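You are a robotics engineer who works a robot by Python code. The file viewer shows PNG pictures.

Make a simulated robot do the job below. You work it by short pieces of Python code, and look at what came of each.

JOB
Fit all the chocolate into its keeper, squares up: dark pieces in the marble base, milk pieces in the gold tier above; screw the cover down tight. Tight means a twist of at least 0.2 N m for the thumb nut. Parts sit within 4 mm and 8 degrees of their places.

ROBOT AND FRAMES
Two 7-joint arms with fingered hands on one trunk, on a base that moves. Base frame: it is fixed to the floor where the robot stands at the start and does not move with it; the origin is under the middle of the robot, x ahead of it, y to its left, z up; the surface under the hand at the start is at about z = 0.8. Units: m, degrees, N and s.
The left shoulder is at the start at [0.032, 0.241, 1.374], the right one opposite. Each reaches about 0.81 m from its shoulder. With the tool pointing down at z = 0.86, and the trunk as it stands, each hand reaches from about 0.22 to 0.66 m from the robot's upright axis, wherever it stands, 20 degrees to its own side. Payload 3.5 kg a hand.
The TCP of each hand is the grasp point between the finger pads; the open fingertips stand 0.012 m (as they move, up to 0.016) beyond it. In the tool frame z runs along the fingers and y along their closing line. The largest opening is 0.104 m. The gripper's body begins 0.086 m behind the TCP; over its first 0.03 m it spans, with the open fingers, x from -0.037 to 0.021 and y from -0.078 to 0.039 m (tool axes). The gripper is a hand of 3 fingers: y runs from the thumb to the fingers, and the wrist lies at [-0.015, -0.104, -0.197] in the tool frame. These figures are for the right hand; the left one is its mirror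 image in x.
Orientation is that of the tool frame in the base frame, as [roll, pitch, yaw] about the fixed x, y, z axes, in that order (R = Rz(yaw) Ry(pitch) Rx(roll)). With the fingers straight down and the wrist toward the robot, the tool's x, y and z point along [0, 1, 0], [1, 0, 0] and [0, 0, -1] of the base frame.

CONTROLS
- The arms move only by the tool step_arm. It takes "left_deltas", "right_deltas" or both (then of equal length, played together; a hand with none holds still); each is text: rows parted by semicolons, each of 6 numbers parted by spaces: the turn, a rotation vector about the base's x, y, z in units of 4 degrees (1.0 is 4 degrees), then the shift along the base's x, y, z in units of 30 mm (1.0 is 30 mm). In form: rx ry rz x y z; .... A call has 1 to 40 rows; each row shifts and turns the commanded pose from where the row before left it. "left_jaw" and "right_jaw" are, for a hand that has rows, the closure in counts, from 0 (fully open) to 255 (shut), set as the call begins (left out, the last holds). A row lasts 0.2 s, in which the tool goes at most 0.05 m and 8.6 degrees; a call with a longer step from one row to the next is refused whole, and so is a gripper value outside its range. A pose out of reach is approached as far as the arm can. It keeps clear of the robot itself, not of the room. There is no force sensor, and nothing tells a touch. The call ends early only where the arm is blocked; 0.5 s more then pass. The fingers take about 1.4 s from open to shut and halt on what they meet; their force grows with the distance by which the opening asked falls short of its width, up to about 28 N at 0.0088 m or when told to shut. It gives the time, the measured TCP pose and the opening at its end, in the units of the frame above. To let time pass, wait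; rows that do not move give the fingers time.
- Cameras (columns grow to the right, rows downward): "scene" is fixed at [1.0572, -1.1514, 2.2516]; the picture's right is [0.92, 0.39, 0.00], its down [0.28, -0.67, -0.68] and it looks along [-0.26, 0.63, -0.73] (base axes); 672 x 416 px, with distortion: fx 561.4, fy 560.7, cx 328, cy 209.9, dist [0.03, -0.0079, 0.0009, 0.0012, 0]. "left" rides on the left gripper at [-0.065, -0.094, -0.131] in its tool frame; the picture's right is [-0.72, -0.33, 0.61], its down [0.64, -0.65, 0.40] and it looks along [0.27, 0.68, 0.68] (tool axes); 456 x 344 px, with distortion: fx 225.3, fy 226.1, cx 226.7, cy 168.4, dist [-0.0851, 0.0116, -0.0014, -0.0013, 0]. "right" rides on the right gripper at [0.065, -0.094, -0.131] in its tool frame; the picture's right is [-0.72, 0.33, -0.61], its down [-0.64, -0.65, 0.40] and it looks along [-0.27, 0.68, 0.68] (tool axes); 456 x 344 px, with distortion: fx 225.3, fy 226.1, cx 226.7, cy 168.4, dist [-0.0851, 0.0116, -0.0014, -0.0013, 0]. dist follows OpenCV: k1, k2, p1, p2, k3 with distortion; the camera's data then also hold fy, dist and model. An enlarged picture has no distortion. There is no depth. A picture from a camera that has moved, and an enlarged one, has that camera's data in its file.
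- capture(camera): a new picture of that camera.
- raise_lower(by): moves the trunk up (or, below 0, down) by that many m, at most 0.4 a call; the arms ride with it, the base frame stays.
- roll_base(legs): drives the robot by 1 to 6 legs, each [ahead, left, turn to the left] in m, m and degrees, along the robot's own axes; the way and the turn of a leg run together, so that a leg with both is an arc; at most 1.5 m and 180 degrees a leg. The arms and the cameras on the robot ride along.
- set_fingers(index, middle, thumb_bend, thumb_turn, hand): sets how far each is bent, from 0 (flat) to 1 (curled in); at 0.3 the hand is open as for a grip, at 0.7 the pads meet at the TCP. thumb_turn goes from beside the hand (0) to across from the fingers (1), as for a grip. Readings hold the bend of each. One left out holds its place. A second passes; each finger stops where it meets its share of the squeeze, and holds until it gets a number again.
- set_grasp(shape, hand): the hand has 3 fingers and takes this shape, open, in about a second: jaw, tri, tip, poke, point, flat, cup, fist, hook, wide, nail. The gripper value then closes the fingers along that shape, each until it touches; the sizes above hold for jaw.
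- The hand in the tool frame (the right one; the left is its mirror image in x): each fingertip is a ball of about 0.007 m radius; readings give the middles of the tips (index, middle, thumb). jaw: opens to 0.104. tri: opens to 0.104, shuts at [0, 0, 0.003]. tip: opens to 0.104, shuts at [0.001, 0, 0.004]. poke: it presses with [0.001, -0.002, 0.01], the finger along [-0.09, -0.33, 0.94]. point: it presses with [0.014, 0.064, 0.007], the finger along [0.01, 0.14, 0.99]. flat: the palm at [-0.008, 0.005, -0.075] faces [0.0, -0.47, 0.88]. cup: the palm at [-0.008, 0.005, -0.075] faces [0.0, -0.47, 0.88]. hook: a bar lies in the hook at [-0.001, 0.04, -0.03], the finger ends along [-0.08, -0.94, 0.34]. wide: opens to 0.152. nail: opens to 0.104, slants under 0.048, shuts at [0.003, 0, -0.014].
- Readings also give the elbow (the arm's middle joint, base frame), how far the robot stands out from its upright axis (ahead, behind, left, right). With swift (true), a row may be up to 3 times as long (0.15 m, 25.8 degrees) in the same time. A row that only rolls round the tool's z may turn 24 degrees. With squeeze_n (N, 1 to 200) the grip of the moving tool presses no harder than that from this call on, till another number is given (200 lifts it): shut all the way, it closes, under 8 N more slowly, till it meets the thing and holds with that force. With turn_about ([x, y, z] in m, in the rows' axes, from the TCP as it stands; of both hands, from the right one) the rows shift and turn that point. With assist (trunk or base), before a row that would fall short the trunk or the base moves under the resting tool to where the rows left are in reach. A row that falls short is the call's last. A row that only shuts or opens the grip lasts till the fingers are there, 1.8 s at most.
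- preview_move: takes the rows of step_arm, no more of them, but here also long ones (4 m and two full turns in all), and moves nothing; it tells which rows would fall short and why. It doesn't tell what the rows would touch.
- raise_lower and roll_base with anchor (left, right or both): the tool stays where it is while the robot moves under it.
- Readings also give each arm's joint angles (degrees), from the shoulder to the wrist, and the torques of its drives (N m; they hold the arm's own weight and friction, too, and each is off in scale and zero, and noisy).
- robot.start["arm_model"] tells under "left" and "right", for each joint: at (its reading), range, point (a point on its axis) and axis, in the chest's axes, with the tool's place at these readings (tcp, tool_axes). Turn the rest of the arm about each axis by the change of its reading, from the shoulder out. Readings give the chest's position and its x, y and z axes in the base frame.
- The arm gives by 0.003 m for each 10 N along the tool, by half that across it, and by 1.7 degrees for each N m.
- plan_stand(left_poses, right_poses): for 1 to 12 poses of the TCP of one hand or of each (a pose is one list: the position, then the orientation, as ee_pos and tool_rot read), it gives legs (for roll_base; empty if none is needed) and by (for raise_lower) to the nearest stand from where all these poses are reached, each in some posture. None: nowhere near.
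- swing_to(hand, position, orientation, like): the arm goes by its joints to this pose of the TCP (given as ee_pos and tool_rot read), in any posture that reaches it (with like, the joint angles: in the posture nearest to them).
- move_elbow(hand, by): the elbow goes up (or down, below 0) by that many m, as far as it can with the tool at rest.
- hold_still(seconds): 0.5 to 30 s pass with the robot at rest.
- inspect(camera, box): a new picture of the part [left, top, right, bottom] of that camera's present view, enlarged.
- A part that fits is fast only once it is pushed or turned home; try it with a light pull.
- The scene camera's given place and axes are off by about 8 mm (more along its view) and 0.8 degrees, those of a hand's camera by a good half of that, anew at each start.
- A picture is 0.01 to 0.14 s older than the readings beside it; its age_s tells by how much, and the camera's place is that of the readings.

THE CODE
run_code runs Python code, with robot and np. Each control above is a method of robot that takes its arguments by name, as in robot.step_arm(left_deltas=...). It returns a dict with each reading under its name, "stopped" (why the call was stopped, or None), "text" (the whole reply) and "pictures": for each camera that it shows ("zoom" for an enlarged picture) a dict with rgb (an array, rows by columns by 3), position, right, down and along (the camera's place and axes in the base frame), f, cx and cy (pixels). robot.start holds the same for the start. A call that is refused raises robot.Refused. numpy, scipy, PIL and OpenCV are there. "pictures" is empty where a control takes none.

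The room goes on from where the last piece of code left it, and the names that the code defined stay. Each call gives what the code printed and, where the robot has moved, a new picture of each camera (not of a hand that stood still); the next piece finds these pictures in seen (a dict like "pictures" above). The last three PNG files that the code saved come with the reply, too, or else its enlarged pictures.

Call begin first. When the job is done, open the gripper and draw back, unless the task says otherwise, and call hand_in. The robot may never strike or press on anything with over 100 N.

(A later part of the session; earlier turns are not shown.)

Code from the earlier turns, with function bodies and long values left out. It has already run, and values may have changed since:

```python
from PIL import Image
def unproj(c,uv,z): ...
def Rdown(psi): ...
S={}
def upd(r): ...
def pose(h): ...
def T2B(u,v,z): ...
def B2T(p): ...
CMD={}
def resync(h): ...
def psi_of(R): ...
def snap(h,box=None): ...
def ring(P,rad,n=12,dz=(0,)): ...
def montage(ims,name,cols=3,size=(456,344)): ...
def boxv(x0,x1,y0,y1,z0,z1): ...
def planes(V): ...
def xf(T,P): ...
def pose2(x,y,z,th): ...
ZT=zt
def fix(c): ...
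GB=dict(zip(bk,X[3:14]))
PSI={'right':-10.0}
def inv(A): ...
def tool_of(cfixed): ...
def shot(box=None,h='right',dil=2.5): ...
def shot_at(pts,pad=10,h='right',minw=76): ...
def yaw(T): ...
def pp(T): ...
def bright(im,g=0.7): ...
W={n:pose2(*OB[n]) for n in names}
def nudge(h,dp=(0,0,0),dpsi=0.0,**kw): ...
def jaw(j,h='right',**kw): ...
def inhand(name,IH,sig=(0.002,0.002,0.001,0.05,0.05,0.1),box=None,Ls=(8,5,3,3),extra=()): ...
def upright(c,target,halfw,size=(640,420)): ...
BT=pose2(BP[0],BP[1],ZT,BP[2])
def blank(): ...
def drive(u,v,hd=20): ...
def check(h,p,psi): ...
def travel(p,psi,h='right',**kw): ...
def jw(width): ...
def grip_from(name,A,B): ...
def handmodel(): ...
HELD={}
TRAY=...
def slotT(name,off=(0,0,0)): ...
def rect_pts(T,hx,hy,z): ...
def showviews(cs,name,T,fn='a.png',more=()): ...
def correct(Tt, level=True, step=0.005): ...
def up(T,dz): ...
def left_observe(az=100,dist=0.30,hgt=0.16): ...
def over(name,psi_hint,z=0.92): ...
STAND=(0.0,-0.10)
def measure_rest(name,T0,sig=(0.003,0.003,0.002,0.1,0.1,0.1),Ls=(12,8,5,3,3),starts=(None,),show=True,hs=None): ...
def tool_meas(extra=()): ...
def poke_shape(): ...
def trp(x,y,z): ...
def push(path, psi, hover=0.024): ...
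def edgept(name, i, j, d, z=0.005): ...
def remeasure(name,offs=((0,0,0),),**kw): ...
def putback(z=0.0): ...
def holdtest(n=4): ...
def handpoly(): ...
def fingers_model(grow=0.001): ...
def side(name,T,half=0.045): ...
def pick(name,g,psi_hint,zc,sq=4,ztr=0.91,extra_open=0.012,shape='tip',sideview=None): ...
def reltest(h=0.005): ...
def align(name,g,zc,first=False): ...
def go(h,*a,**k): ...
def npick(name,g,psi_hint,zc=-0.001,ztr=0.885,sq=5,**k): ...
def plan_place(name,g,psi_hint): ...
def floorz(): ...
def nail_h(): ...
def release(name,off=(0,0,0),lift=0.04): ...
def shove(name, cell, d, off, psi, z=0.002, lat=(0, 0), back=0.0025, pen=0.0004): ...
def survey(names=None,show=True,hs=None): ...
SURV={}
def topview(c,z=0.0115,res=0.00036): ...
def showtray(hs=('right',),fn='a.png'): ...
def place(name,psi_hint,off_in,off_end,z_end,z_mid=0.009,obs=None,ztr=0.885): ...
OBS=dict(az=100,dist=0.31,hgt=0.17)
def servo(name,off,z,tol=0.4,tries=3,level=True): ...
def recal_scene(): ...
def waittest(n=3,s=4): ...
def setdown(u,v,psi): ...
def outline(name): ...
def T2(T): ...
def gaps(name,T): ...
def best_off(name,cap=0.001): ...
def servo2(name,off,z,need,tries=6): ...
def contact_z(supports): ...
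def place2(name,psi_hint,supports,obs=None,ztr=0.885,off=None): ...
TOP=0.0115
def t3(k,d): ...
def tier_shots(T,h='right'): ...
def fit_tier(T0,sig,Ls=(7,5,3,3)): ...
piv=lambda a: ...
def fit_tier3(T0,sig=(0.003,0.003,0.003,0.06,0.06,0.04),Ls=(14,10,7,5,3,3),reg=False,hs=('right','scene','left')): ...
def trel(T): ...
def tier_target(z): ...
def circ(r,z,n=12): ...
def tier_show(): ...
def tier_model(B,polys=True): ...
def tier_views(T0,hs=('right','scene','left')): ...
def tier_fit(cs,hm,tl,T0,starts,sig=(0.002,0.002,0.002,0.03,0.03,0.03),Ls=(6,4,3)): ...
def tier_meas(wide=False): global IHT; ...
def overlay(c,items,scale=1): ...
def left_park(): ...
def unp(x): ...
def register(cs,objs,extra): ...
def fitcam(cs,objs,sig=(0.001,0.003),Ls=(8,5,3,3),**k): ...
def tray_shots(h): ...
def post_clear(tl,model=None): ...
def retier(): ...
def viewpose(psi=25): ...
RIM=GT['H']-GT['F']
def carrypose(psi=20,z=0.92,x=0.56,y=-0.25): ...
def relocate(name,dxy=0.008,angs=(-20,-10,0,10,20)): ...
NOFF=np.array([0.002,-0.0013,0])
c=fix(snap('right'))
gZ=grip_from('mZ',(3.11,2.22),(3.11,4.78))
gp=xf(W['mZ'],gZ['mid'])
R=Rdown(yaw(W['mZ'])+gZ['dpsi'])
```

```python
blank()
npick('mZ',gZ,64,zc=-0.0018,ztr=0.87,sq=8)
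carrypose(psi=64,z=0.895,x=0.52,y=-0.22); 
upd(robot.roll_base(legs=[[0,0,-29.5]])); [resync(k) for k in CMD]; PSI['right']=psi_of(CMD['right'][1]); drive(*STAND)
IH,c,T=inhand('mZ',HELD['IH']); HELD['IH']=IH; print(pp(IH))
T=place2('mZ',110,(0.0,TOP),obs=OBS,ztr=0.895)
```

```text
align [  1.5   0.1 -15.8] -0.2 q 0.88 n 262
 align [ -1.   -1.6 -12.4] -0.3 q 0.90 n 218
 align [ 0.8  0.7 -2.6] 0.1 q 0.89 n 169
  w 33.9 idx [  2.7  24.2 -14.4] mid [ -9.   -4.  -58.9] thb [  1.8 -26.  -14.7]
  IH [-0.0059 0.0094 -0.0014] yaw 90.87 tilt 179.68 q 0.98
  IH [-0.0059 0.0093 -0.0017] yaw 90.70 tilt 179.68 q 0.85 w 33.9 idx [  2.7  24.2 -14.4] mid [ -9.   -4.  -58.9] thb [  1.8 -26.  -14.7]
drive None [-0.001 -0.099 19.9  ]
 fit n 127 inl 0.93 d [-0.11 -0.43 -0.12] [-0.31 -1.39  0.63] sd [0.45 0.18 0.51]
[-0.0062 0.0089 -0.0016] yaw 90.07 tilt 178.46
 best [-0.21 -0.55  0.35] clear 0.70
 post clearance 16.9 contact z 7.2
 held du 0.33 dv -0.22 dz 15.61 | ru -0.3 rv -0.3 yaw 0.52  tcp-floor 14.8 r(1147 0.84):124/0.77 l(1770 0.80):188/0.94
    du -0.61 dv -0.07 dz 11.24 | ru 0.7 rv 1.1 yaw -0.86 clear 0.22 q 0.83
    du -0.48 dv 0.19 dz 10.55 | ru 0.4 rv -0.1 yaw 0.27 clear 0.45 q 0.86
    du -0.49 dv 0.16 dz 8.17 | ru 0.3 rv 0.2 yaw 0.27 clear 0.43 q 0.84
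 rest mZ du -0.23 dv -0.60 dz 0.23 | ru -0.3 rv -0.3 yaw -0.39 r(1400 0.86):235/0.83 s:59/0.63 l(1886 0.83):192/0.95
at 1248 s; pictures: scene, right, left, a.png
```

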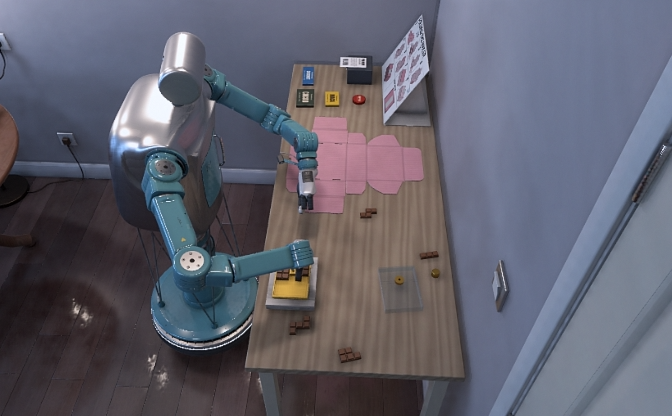

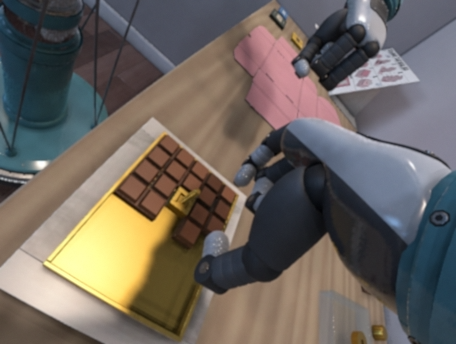

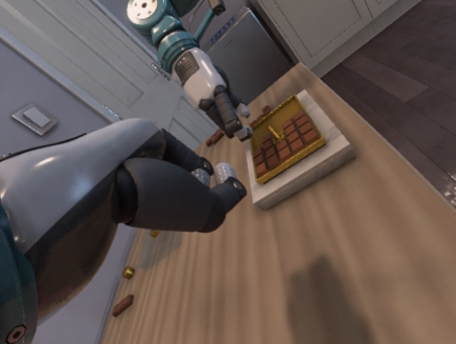

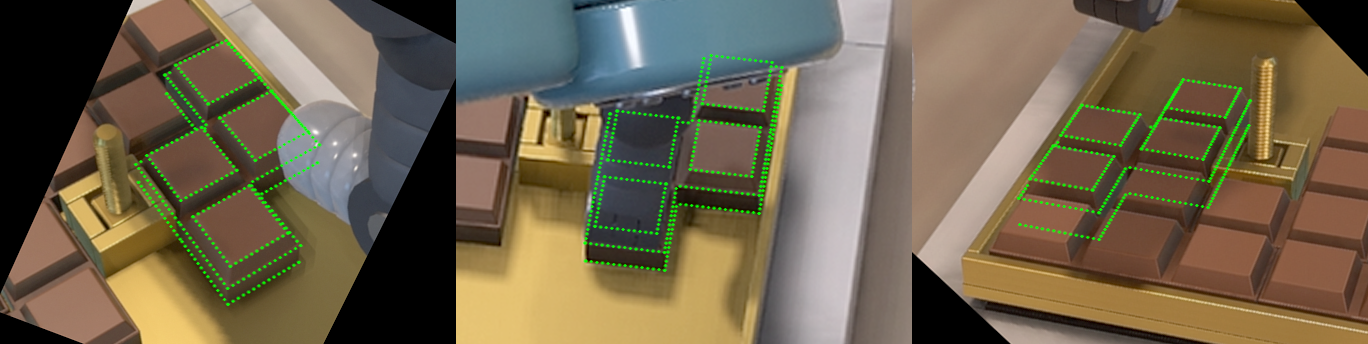

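```python
blank()
shove('mZ',(3,3),(0,-1),(-0.0003,0.0010,0),95,pen=0.0002,lat=(0.003,0)); SURV['mZ']=(-0.0003,0.001,0)
viewpose(); retier(); survey(show=False)
left_park(); carrypose(psi=20,x=0.54,y=-0.3); drive(0.06,-0.33)
gP=grip_from('mP',(2.22,1.95),(4.78,1.95)); print(gP,yaw(W['mP'])+gP['dpsi'])
npick('mP',gP,-54,zc=-0.0012,ztr=0.895,sq=6)
carrypose(psi=10,z=0.895,x=0.54,y=-0.3); drive(*STAND)
T=place2('mP',20,(0.0,RIM),obs=OBS,ztr=0.895)
```

```text
push end ball [ 21.2 -16.8   3.7] aim [ 22.5 -15.4   2. ] post 18.6
 tier moved
 tier [-0.41  0.45 29.99  0.    0.   -0.09]
  mJ du -0.63 dv 0.63 dz 0.04 | ru -0.3 rv 0.2 yaw -0.15 r:275/0.78 s:19/0.84 l:272/0.92
  mT du -1.26 dv 0.43 dz -0.03 | ru -0.5 rv -0.1 yaw -0.11 r:264/0.69 s:140/0.97 l:221/0.96
  mB du -0.53 dv 1.00 dz 0.06 | ru -0.4 rv -0.5 yaw 0.37 r:336/0.93 s:144/0.87 l:285/0.88
  mZ du -0.51 dv 1.12 dz 0.07 | ru -0.5 rv -0.5 yaw -0.17 r:240/0.96 s:204/0.95 l:185/0.86
drive None [ 0.059 -0.329 19.7  ]
{'mid': array([0.00299394, 0.00199596, 0.        ]), 'dpsi': np.float64(-89.99999999999999), 'w': np.float64(0.03709661030264718)} -54.08677622667858
 align [ -1.5  -3.2 -17.5] -0.1 q 0.92 n 250
 align [  1.6   0.1 -12.5] -0.2 q 0.91 n 255
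 align [ 0.7  0.3 -1.4] 0.4 q 0.92 n 231
  w 33.5 idx [  1.6  23.2 -13.9] mid [ -9.2  -2.1 -59.4] thb [  2.2 -25.6 -14.9]
  IH [-0.0010 0.0013 -0.0002] yaw -0.52 tilt 179.55 q 0.93
  IH [-0.0009 0.0012 -0.0001] yaw -0.47 tilt 179.22 q 0.90 w 33.4 idx [  1.4  23.5 -13.5] mid [ -9.2  -2.1 -59.4] thb [  2.2 -25.6 -14.9]
drive None [ 0.001 -0.105 19.6  ]
 best [-0.56 -0.16 -0.5 ] clear 0.83
 post clearance 29.9 contact z 2.1
 held du -0.66 dv 0.36 dz 16.02 | ru 0.9 rv 0.7 yaw -2.20  tcp-floor 16.5 r(1702 0.92):190/0.90 s:139/0.73 l(1879 0.93):268/0.93
    du -0.90 dv -0.23 dz 9.47 | ru 0.1 rv -0.2 yaw -0.43 clear 0.48 q 0.74
    du -0.16 dv 0.21 dz 1.35 | ru -0.2 rv -0.2 yaw -0.54 clear 0.47 q 0.69
 rest mP du -0.54 dv -0.07 dz 0.12 | ru -0.5 rv -0.2 yaw -0.52 r(1889 0.94):231/0.94 s:223/0.74 l(2228 0.93):230/0.89
at 1301 s; pictures: scene, right, a.png
```

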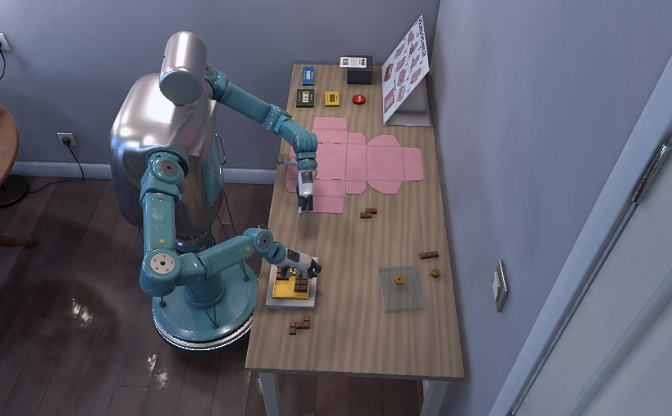

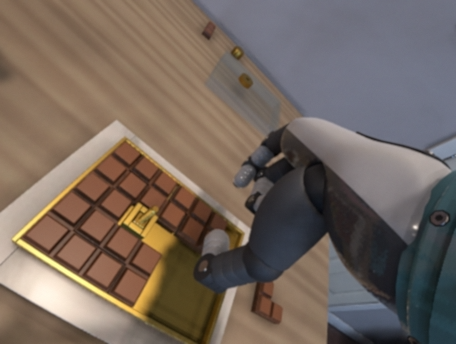

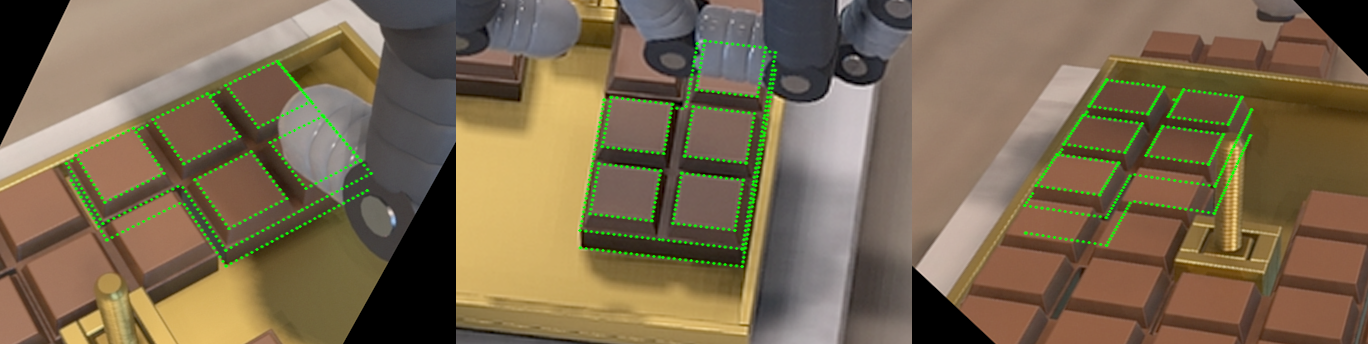

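```python
blank()
shove('mP',(3,2),(-1,0),(0.0006,0,0),20,pen=0.0002,lat=(0,-0.003)); W['mP']=slotT('mP',(0.0006,0,0))
shove('mZ',(3,3),(-1,0),(0.0006,0.001,0),25,pen=0.0002,lat=(0,-0.002)); SURV['mZ']=(0.0006,0.001,0)
shove('mP',(3,1),(0,-1),(0.0006,0.0016,0),100,pen=0.0002,lat=(0.005,0),back=0.002); SURV['mP']=(0.0006,0.0016,0)
viewpose(); retier(); survey(show=False); showtray()
left_park(); carrypose(psi=60,x=0.50,y=-0.28); drive(0.02,-0.30)
upd(robot.set_grasp(shape='nail',hand='right')); jaw(jw(0.0271),squeeze_n=200); upd(robot.hold_still(seconds=0.7))
def box_clear(tl,V,T):
    m=handmodel(); eq=planes(V); d=1
    for P in m['polys']:
        n=len(P)//2; pts=np.vstack([P[:n]*(1-s)+P[n:]*s for s in np.linspace(0,1,8)]); q=xf(inv(T),xf(tl,pts)); d=min(d,(q@eq[:,:3].T+eq[:,3]).max(1).min())
    return d
for psi in (yaw(W['mA'])+90,yaw(W['mA'])-90):
    R=Rdown(psi); print(psi,box_clear((W['mA'][0]-R@NOFF+[0,0,-0.002],R),boxv(-GB['wo'],GB['wo'],-GB['lo'],GB['lo'],0,GB['H']),BT))
```

```text
push end ball [  3.8 -21.8   2.5] aim [  4.2 -22.8   2. ] post 27.7
 push end ball [ 3.4 -0.6  1.9] aim [ 4.2 -0.8  2. ] post 9.4
 push end ball [ 23.5 -55.    3.9] aim [ 25.6 -54.7   2. ] post 45.5
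 tier moved
 tier [-0.18  0.39 29.99  0.    0.    0.83]
  mJ du -0.57 dv 0.61 dz 0.01 | ru -0.3 rv -0.2 yaw -0.06 r:275/0.70 s:20/0.70 l:272/0.89
  mT du -1.28 dv 0.75 dz 0.12 | ru -0.1 rv -0.2 yaw 0.10 r:254/0.68 s:135/0.94 l:220/0.97
  mB du -0.57 dv 0.99 dz 0.11 | ru -0.4 rv -0.5 yaw 0.37 r:336/0.91 s:134/0.78 l:284/0.86
  mZ du 0.50 dv 1.19 dz 0.12 | ru -0.3 rv -0.4 yaw -0.16 r:240/0.90 s:179/0.99 l:200/0.98
  mP du 0.54 dv 1.89 dz 0.19 | ru -0.3 rv -0.1 yaw -0.24 r:303/0.90 s:240/0.93 l:242/0.90
drive None [ 0.02  -0.296 20.1  ]
112.65869072163196 0.0006455585679901038
-67.34130927836804 0.0004374102498915372
at 1345 s; pictures: scene, right, left, a.png
```

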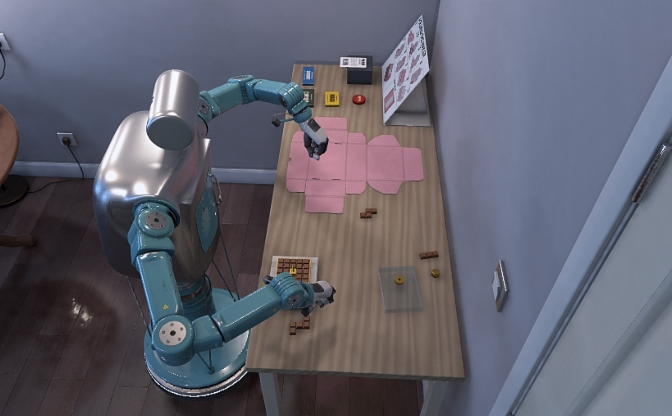

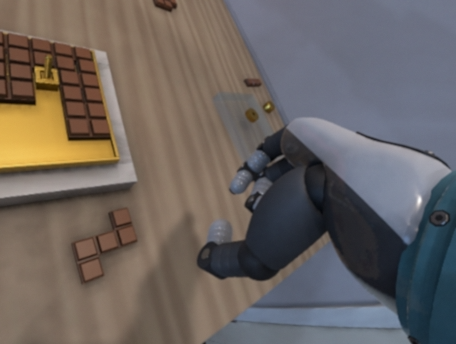

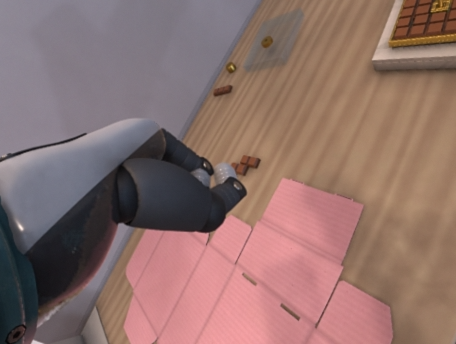

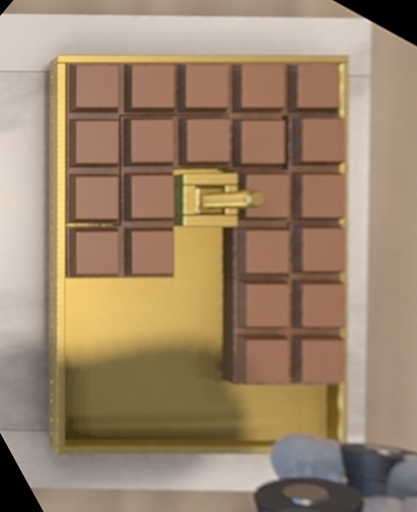

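```python
blank()
def table_push(p0,p1,psi):
    poke_shape(); R=Rdown(psi); tip=np.array(S['right_fingertips'][0]); a=np.r_[p0[:2],ZT+0.0095]-R@tip; b=np.r_[p1[:2],ZT+0.0095]-R@tip
    travel([a[0],a[1],max(0.90,CMD['right'][0][2])],psi); go('right',a+[0,0,0.02],quiet=True,step=0.015)
    off=CMD['right'][0]-(tool_of(shot())[0]+pose('right')[0])/2
    go('right',a+off,quiet=True,step=0.005); go('right',b+off,quiet=True,step=0.003); nudge('right',(a-b)/np.linalg.norm(a-b)*0.002); nudge('right',[0,0,0.07],step=0.015)
relocate('mA',0.003,(0,))
table_push(xf(W['mA'],np.array([-0.001,0.0205,0])),xf(W['mA'],np.array([-0.001,0.0016,0])),22)
W['mA']=(xf(W['mA'],np.array([0,-0.015,0])),W['mA'][1])
travel(W['mA'][0]+T2B(0,-0.01,0.085),20); relocate('mA',0.004,(-10,0,10))
gA=grip_from('mA',(1,2.78),(1,1.22)); print(gA,yaw(W['mA'])+gA['dpsi'])
```

```text
fit n 240 inl 0.90 d [ 0.77 -1.25 -0.  ] [ 0.    0.   -0.01] sd [0.06 0.07 0.01]
[0.6292 -0.3754 0.7994] yaw 22.65 tilt 0.00 [ 0.46288533 -0.56793778  0.79939585]
 fit n 252 inl 0.87 d [1.42 1.13 0.  ] [ 0.   -0.    2.34] sd [0.07 0.07 0.01]
[0.6364 -0.3881 0.7994] yaw 24.99 tilt 0.00 [ 0.4652973  -0.58234331  0.7993961 ]
{'mid': array([ 0., -0.,  0.]), 'dpsi': np.float64(-90.0), 'w': np.float64(0.017136996903175626)} -65.0106765169202
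at 1356 s; pictures: scene, right, a.png
```

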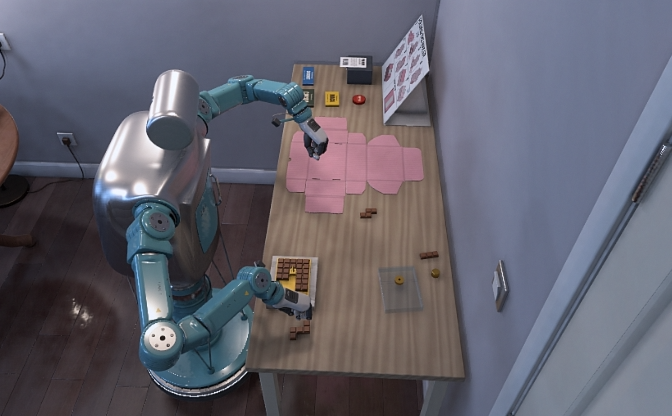

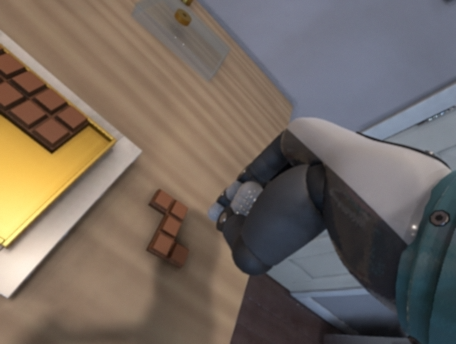

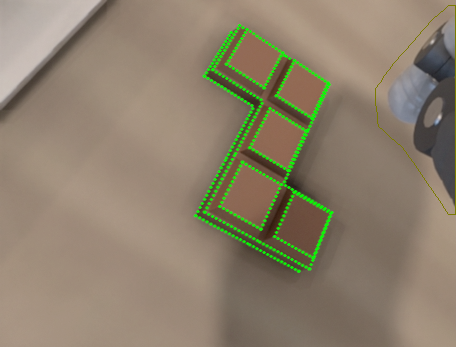

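```python
blank()
drive(0.0,-0.21)
npick('mA',gA,-65,zc=-0.0012,ztr=0.895)
drive(0.0,-0.04)
T=place2('mA',-70,(TOP,0.0),ztr=0.895)
```

```text
drive None [ 0.001 -0.209 19.9  ]
 align [ -0.9  -4.  -16.1] -0.0 q 0.87 n 265
 align [  0.1   0.2 -12.2] -0.0 q 0.83 n 252
 align [-1.3  0.3 -2.1] 0.2 q 0.87 n 230
  w 13.1 idx [  3.1  13.7 -12.8] mid [ -9.6  -4.5 -55.7] thb [  2.4 -16.2 -14.9]
  IH [0.0023 -0.0009 -0.0005] yaw 0.47 tilt 179.14 q 0.85
  IH [0.0023 -0.0012 -0.0005] yaw 0.81 tilt 179.88 q 0.82 w 13.0 idx [  3.1  13.7 -12.8] mid [ -9.6  -4.5 -55.7] thb [  2.4 -16.2 -14.9]
drive None [-0.001 -0.038 19.7  ]
 best [ 0.27 -0.74  0.48] clear 0.81
 post clearance 5.8 contact z 5.4
 held du -0.63 dv 0.51 dz 15.59 | ru -0.2 rv 0.5 yaw 0.14  tcp-floor 15.5 r(1566 0.90):194/0.81 s:165/0.72
    du 0.46 dv -0.71 dz 9.54 | ru 0.0 rv 0.2 yaw 0.78 clear 0.58 q 0.76
    du 0.41 dv -0.90 dz 6.55 | ru -0.1 rv 0.3 yaw 0.77 clear 0.63 q 0.81
    du 0.63 dv -1.45 dz 6.52 | ru 1.0 rv 0.2 yaw 0.25 clear 0.48 q 0.77
    du 0.59 dv -1.49 dz 6.21 | ru 1.4 rv 0.7 yaw 1.20 clear 0.38 q 0.80
 rest mA du 0.01 dv -1.43 dz 0.25 | ru 0.0 rv 0.0 yaw 2.54 r(1856 0.92):227/0.91 s:212/0.94
at 1383 s; pictures: scene, right, left, a.png
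```

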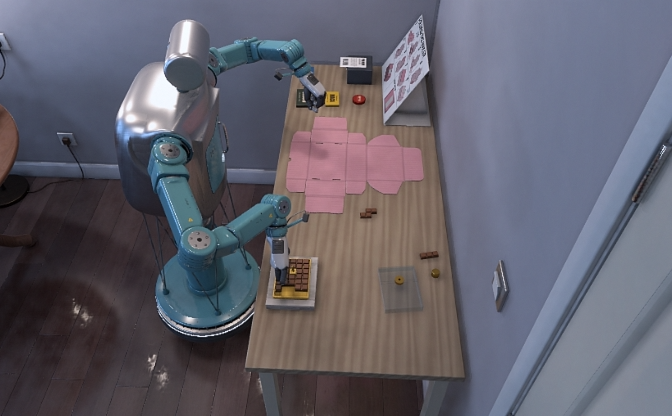

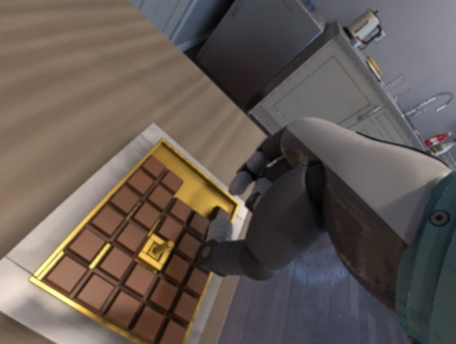

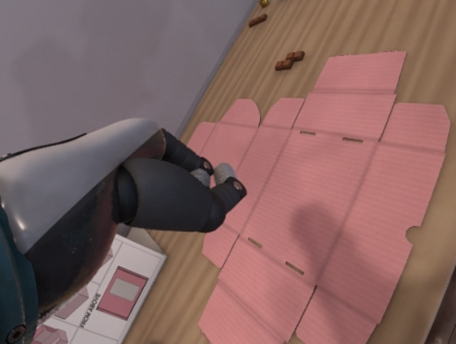

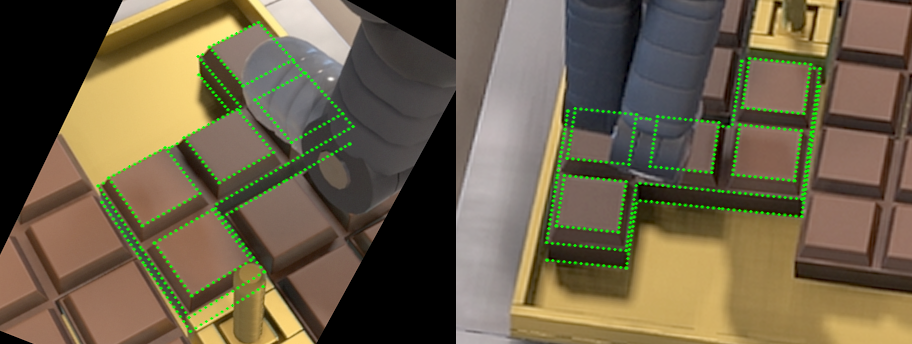

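```python
blank()
nudge('right',[0,0,0.91-CMD['right'][0][2]],step=0.02); travel(trp(0,-0.02,0.08),70)
shove('mA',(1,1),(1,-1),(-0.0005,0.0009,0),90,pen=0.0002); SURV['mA']=(-0.0005,0.0009,0)
viewpose(); retier(); survey(show=False)
carrypose(psi=70,x=0.54); drive(0.11,0.10)
gS=grip_from('mS',(1,-0.78),(1,1.78)); print(gS,yaw(W['mS'])+gS['dpsi'])
npick('mS',gS,113,zc=-0.001,ztr=0.895)
carrypose(psi=110,z=0.895,x=0.52); drive(*STAND)
T=place2('mS',110,(RIM,TOP),obs=OBS,ztr=0.895)
```

```text
push end ball [-24.1 -37.8   1.7] aim [-24.1 -35.4   2. ] post 31.5
 tier [-0.19  0.35 29.99  0.    0.    0.76]
  mJ du 0.07 dv 0.60 dz 0.62 | ru -0.1 rv -3.4 yaw -0.04 r:265/0.77 s:19/0.74
  mT du -1.21 dv 0.82 dz 0.11 | ru 0.9 rv -0.2 yaw 0.10 r:243/0.74 s:134/0.96
  mB du -0.54 dv 1.08 dz 0.25 | ru -0.0 rv -0.6 yaw 0.41 r:337/0.88 s:115/0.76
  mZ du 0.52 dv 1.20 dz 0.24 | ru -0.1 rv -0.4 yaw -0.14 r:219/0.95 s:177/1.00
  mP du 0.55 dv 1.91 dz 0.22 | ru -0.1 rv -0.3 yaw -0.12 r:288/0.90 s:240/0.96
  mA du -0.60 dv 0.75 dz 0.12 | ru 0.1 rv -0.2 yaw -0.40 r:337/0.83 s:252/0.97
drive None [ 0.116  0.095 19.6  ]
{'mid': array([ 0., -0.,  0.]), 'dpsi': np.float64(90.0), 'w': np.float64(0.03709661030264719)} 113.5470379752173
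 align [  0.6   1.6 -13.6] 0.1 q 0.97 n 253
 align [ -1.5   0.8 -12.9] 0.1 q 0.94 n 235
 align [ 1.2 -1.4 -2.7] -0.4 q 0.94 n 206
  w 33.3 idx [  1.2  24.  -12.9] mid [ -9.   -2.4 -57. ] thb [  2.3 -26.6 -15.4]
  IH [0.0017 -0.0010 -0.0007] yaw 179.69 tilt 179.85 q 0.91
  IH [0.0015 -0.0010 -0.0004] yaw 179.92 tilt 179.08 q 0.82 w 33.5 idx [  1.2  24.  -12.9] mid [ -9.   -2.4 -57. ] thb [  2.3 -26.6 -15.4]
drive None [-0.008 -0.102 19.6  ]
 best [ 0.27  0.3  -0.09] clear 0.87
 post clearance 13.3 contact z 7.3
 held du 0.18 dv 0.99 dz 15.81 | ru -0.0 rv -0.3 yaw -0.11  tcp-floor 15.8 r(690 0.89):183/0.83 l(2627 0.86):197/0.86
    du 1.09 dv -0.18 dz 9.46 | ru 0.1 rv -0.6 yaw -0.09 clear 0.06 q 0.78
    du 1.11 dv 0.76 dz 9.36 | ru -0.0 rv -0.7 yaw -0.12 clear 0.04 q 0.84
    du 0.21 dv 0.09 dz 7.10 | ru 0.2 rv -0.4 yaw -0.10 clear 0.75 q 0.85
 rest mS du 0.82 dv -0.23 dz 0.09 | ru 0.2 rv -0.1 yaw 0.36 r(1138 0.91):209/0.96 s:49/0.90 l(2821 0.89):204/0.85
at 1437 s; pictures: scene, right, left, a.png
```

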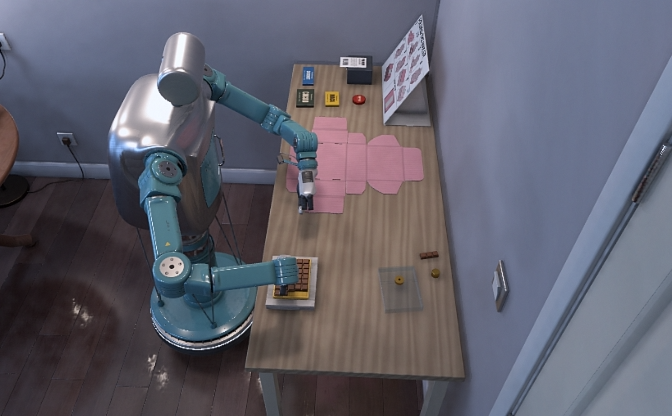

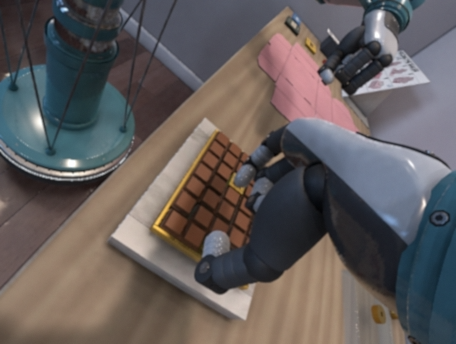

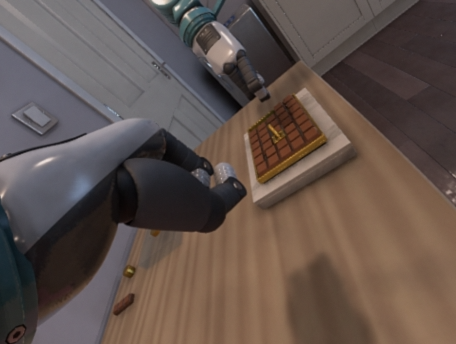

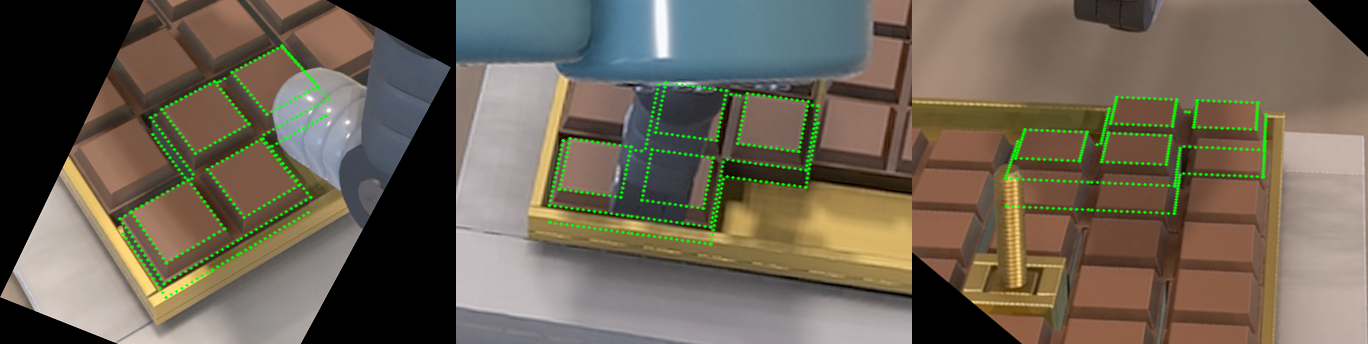

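```python
blank()
shove('mS',(2,0),(1,-1),(-0.0005,0.0013,0),35,pen=0.0002,back=0.002); SURV['mS']=(-0.0005,0.0012,0)
viewpose(); retier(); survey(['mS','mA','mP'],show=False); best_off('mI')
left_park(); carrypose(psi=20); drive(0.15,-0.06,24)
travel(W['mI'][0]+T2B(-0.03,-0.02,0.09),20); relocate('mI',0.003,(0,))
c=shot(); print(c['position'])
Image.fromarray(bright(shot_at(ring(T2B(0.87,-0.33,0.81),0.07),0)['rgb'])).save('b.png')
```

```text
push end ball [ -4.5 -55.2   2.6] aim [ -4.1 -55.    2. ] post 56.2
 tier moved
 tier [-0.17  0.36 30.    0.   -0.   -0.07]
  mS du -0.70 dv 0.80 dz 0.11 | ru -0.4 rv -0.3 yaw 0.97 r:253/0.77 s:179/0.92 l:213/0.79
  mA du -0.54 dv 0.58 dz 0.09 | ru -0.5 rv -0.2 yaw -0.05 r:337/0.81 s:207/0.98 l:249/0.85
  mP du 0.54 dv 1.93 dz 0.14 | ru -0.3 rv -0.2 yaw -0.20 r:277/0.87 s:240/0.97 l:225/0.92
 best [-0.26  0.72  0.39] clear 0.82
drive None [ 0.155 -0.061 24.1  ]
 fit n 156 inl 0.96 d [0.4  3.36 0.  ] [ 0.   -0.   -0.05] sd [0.1  0.09 0.01]
[0.9070 0.0301 0.7994] yaw 33.02 tilt 0.00 [ 0.86257205 -0.28191583  0.79939606]
[0.77348345 0.02899736 1.02477533]
at 1461 s; pictures: scene, right, left, a.png, b.png
```

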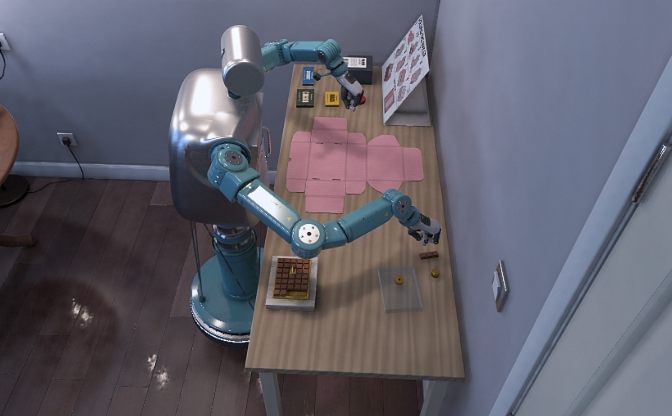

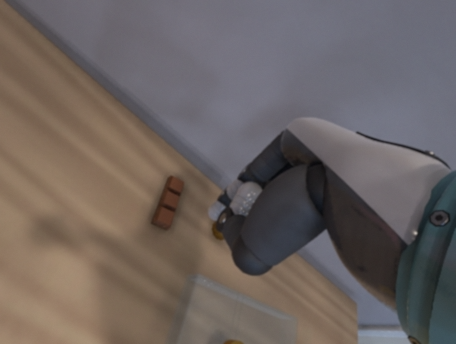

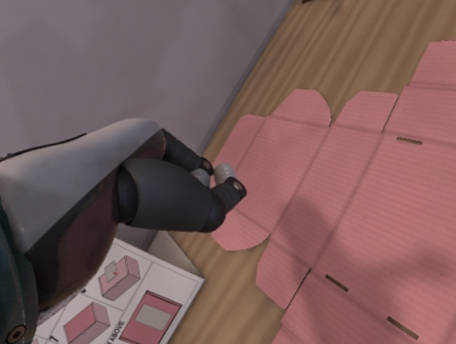

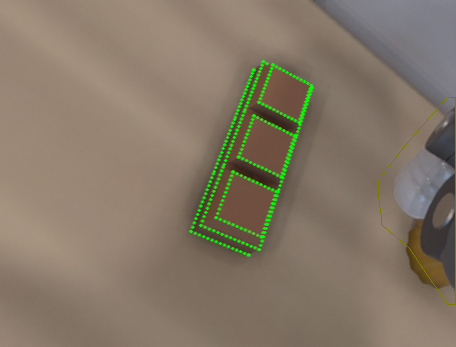

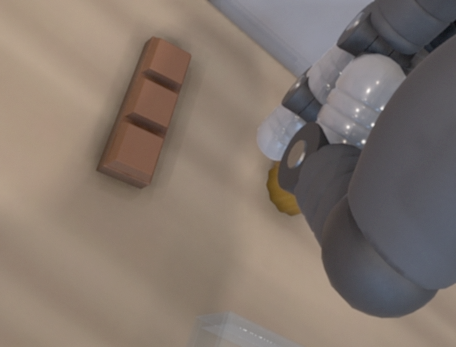

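```python
blank()
p0=xf(W['mI'],np.array([0.019,-0.0205,0])); p1=xf(W['mI'],np.array([0.002,0.016,0]))
print(check('right',[p0[0],p0[1],0.812],20).split('\n')[0])
table_push(p0,p1,20)
W['mI']=pose2(*(xf(W['mI'],np.array([-0.008,0.016,0]))),yaw(W['mI'])+40)
travel(W['mI'][0]+T2B(-0.02,-0.03,0.085),20); relocate('mI',0.006,(-20,-10,0,10,20))
```

```text
every row is in reach
 fit n 156 inl 0.93 d [-9.61  9.08 -0.  ] [ -0.    -0.   -22.63] sd [0.08 0.08 0.01]
[0.8819 0.0482 0.7994] yaw 50.39 tilt 0.00 [ 0.84524957 -0.25631447  0.799396  ]
at 1471 s; pictures: scene, right, a.png
```

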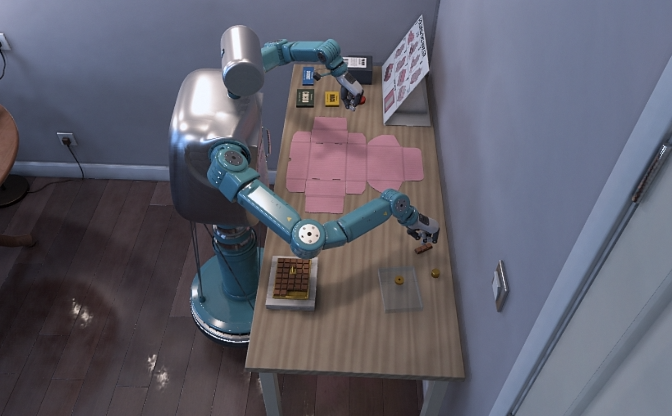

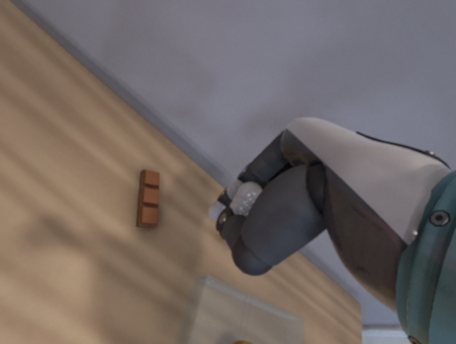

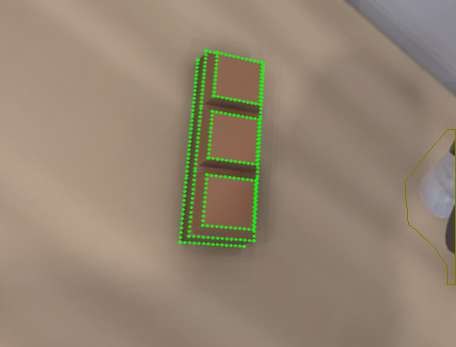

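```python
blank()
p0=xf(W['mI'],np.array([0.024,-0.0205,0])); p1=xf(W['mI'],np.array([0.014,0.012,0]))
table_push(p0,p1,20)
W['mI']=pose2(*(xf(W['mI'],np.array([-0.007,0.019,0]))),yaw(W['mI'])+20)
travel(W['mI'][0]+T2B(-0.02,-0.03,0.085),20); relocate('mI',0.006,(-15,-5,5,15))
gI=grip_from('mI',(3,-0.78),(3,0.78)); W['mI']=pose2(*W['mI'][0],yaw(W['mI'])-180); psi=yaw(W['mI'])+gI['dpsi']; print(psi)
print(check('right',W['mI'][0]+[0,0,0.0],psi).split('\n')[0])
```

```text
fit n 156 inl 0.92 d [-2.28  5.38 -0.  ] [ 0.   -0.   -0.61] sd [0.09 0.1  0.01]
[0.8606 0.0603 0.7994] yaw 69.77 tilt 0.00 [ 0.82929381 -0.23763016  0.79939597]
-20.225709559996872
every row is in reach
at 1480 s; pictures: scene, right, a.png
```

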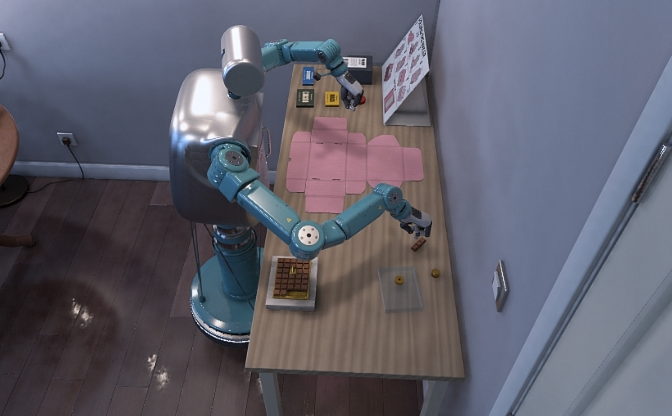

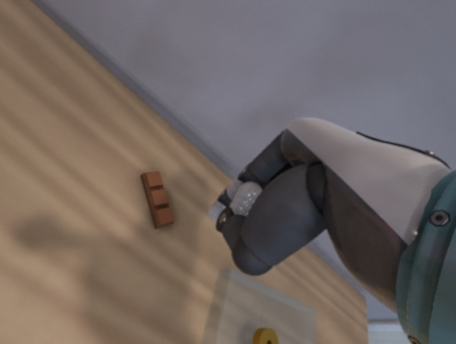

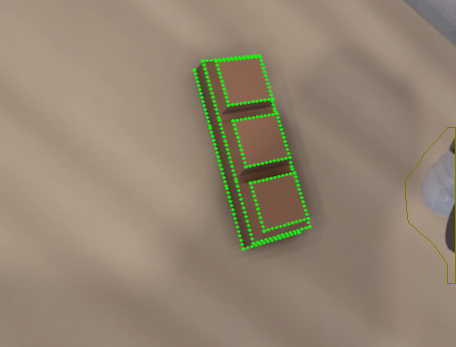

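```python
blank()
gI=grip_from('mI',(3,0.78),(3,-0.78)); W['mI']=pose2(*W['mI'][0],yaw(W['mI'])+180)
npick('mI',gI,-20,zc=-0.0012,ztr=0.895)
carrypose(psi=-20,z=0.895,x=0.56,y=-0.28); drive(0.0,-0.06)
T=place2('mI',-70,(TOP,RIM),ztr=0.895)
```

```text
align [  1.1  -1.5 -15.1] 0.0 q 0.83 n 134
 align [ -0.3  -0.8 -13.7] 0.0 q 0.86 n 140
 align [ 0.1 -0.1 -1.9] -0.1 q 0.92 n 150
  w 12.9 idx [  3.2  13.6 -13. ] mid [ -8.8  -3.3 -56.6] thb [  3.1 -16.9 -14.3]
  IH [0.0019 -0.0012 -0.0006] yaw 1.29 tilt 179.35 q 0.95
  IH [0.0018 -0.0015 -0.0006] yaw 1.41 tilt 178.52 q 0.88 w 12.9 idx [  3.2  13.6 -13. ] mid [ -8.8  -3.3 -56.6] thb [  3.1 -16.9 -14.3]
drive None [ 0.002 -0.057 19.8  ]
 best [-0.26  0.72  0.39] clear 0.82
 post clearance 24.5 contact z 6.1
 held du -0.76 dv 0.20 dz 15.20 | ru -0.6 rv -0.2 yaw 0.62  tcp-floor 15.6 r(650 0.92):116/0.78 s:83/0.76
    du -0.42 dv 0.61 dz 9.20 | ru -0.2 rv -0.1 yaw 0.64 clear 0.71 q 0.85
    du -0.42 dv 1.43 dz 6.15 | ru 0.9 rv 0.1 yaw 0.12 clear 0.26 q 0.83
 rest mI du -0.86 dv 1.95 dz 3.30 | ru 8.7 rv 0.0 yaw -0.32 r(808 0.90):134/0.54 s:114/0.84
at 1505 s; pictures: scene, right, left, a.png
```

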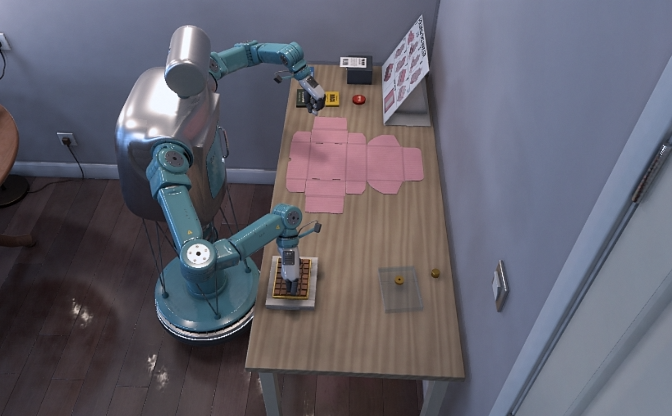

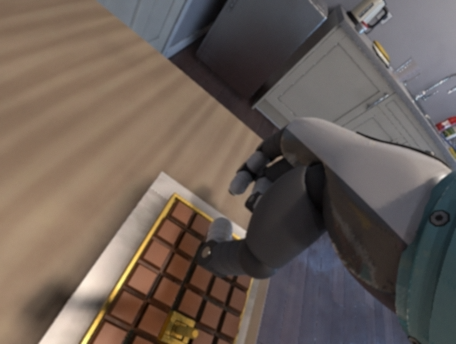

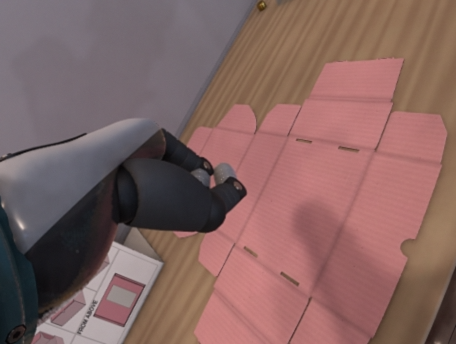

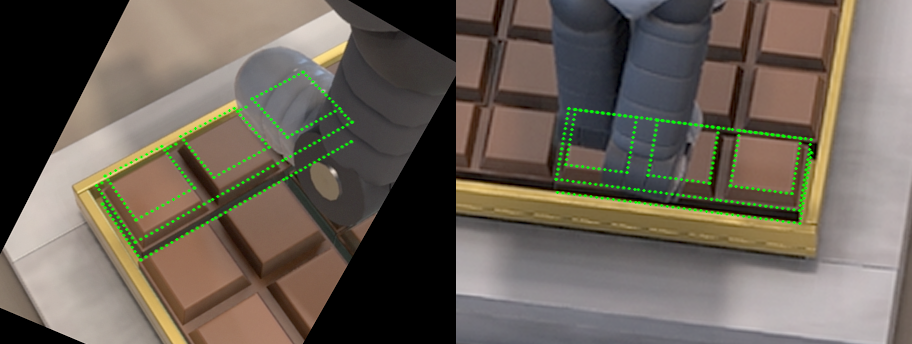

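```python
blank()
nudge('right',[0,0,0.91-CMD['right'][0][2]],step=0.02); travel(trp(0,-0.02,0.08),10); viewpose(); left_observe(**OBS)
W['mI']=slotT('mI',(-0.0003,0.0007,0)); W['mJ']=slotT('mJ',(-0.0006,0.0006,0))
retier(); survey(show=False)
c=shot_at(rect_pts(TRAY['T'],.056,.076,0.01),2,'left'); c2=shot_at(rect_pts(TRAY['T'],.056,.076,0.01),2)
im=bright(upright(c,trp(0,0,0.005),0.085,(760,512))['rgb']); Image.fromarray(np.hstack([topview(c2)[:512],im])).save('a.png')
```

```text
tier [-0.18  0.38 30.    0.   -0.   -0.02]
  mJ du -0.62 dv 0.67 dz -0.01 | ru -0.2 rv 0.2 yaw -0.08 r:275/0.77 s:36/0.69 l:272/0.88
  mT du -1.29 dv 0.90 dz -0.02 | ru -0.3 rv -0.0 yaw 0.14 r:250/0.55 s:89/0.87 l:221/0.95
  mB du -0.51 dv 1.06 dz -0.04 | ru -0.4 rv -0.3 yaw 0.40 r:336/0.94 s:125/0.77 l:285/0.82
  mZ du 0.54 dv 1.32 dz -0.04 | ru -0.2 rv -0.2 yaw -0.09 r:227/0.86 s:174/0.99 l:200/0.98
  mP du 0.57 dv 2.02 dz -0.03 | ru -0.2 rv 0.1 yaw -0.13 r:278/0.85 s:217/0.95 l:230/0.85
  mA du -0.49 dv 0.65 dz -0.03 | ru -0.3 rv -0.0 yaw -0.00 r:337/0.78 s:204/0.97 l:249/0.82
  mS du -0.56 dv 1.21 dz 0.01 | ru -0.3 rv -0.4 yaw 0.34 r:253/0.87 s:165/0.92 l:211/0.78
  mI du -1.15 dv 1.19 dz -0.11 | ru -0.2 rv -0.0 yaw 0.81 r:198/0.88 s:120/1.00 l:128/0.93
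at 1514 s; pictures: scene, right, left, a.png
```

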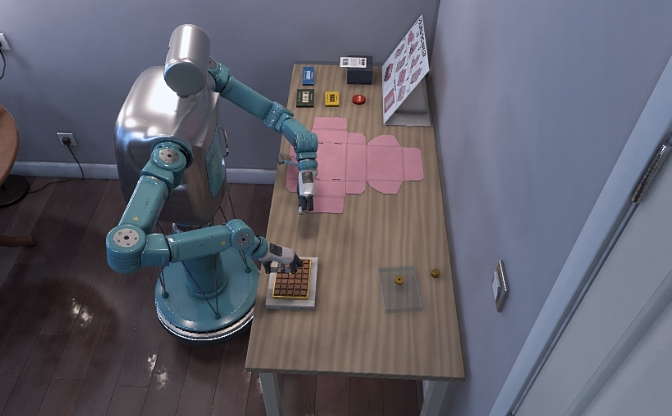

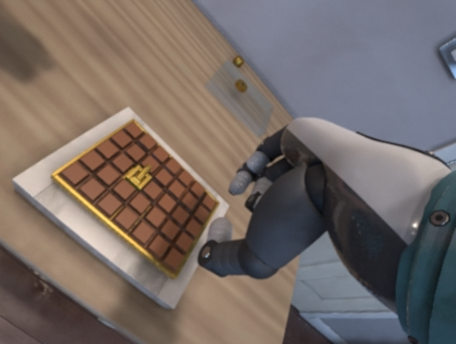

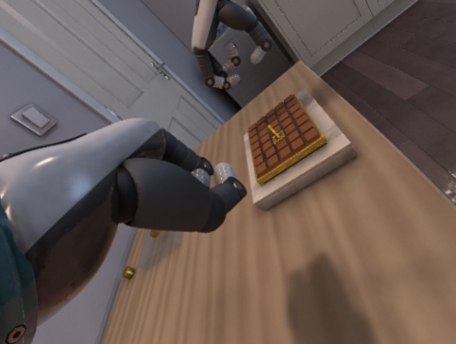

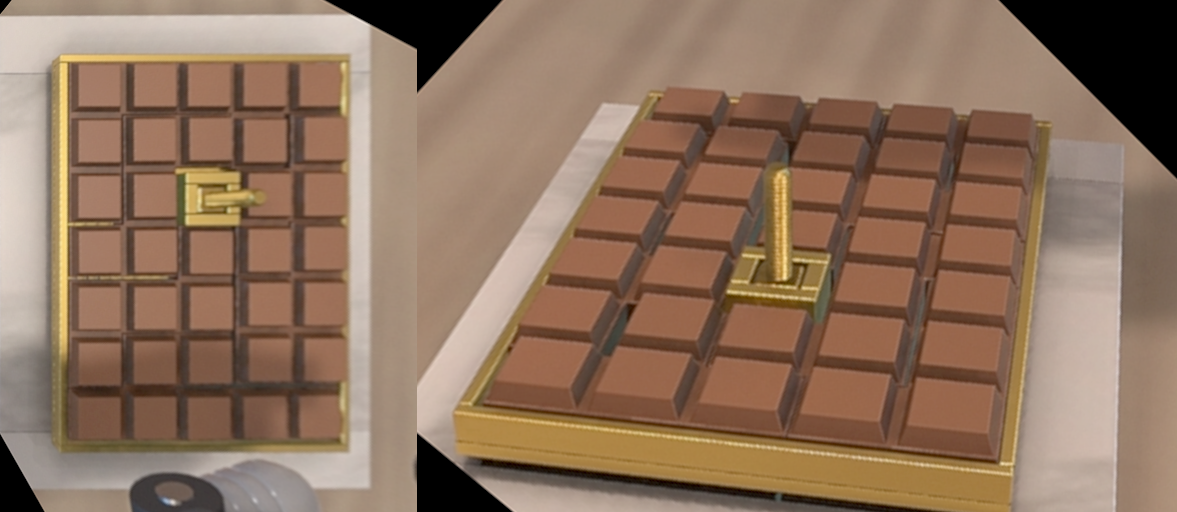

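```python
blank()
left_park(); carrypose(psi=20,z=0.93); drive(0.15,-0.16)
CV=[]; cc=T2B(0.772,-0.425,0.815); nc=T2B(0.885,-0.357,0.81)
for (u,v,z,psi) in ((0.75,-0.47,0.91,20),(0.72,-0.43,0.90,-25),(0.76,-0.50,0.90,60),(0.84,-0.39,0.89,20)):
    travel(T2B(u,v,z),psi)
    CV.append([shot_at(ring(cc,0.095),0),shot_at(ring(cc+T2B(0,0.02,0.015),0.02),0),shot_at(ring(nc,0.02),0)])
montage([bright(v[0]['rgb']) for v in CV[:3]]+[bright(v[1]['rgb']) for v in CV[:3]]+[bright(CV[i][2]['rgb']) for i in (0,1,3)],'a.png')
```

```text
drive None [ 0.149 -0.16  20.   ]
at 1531 s; pictures: scene, right, left, a.png
```

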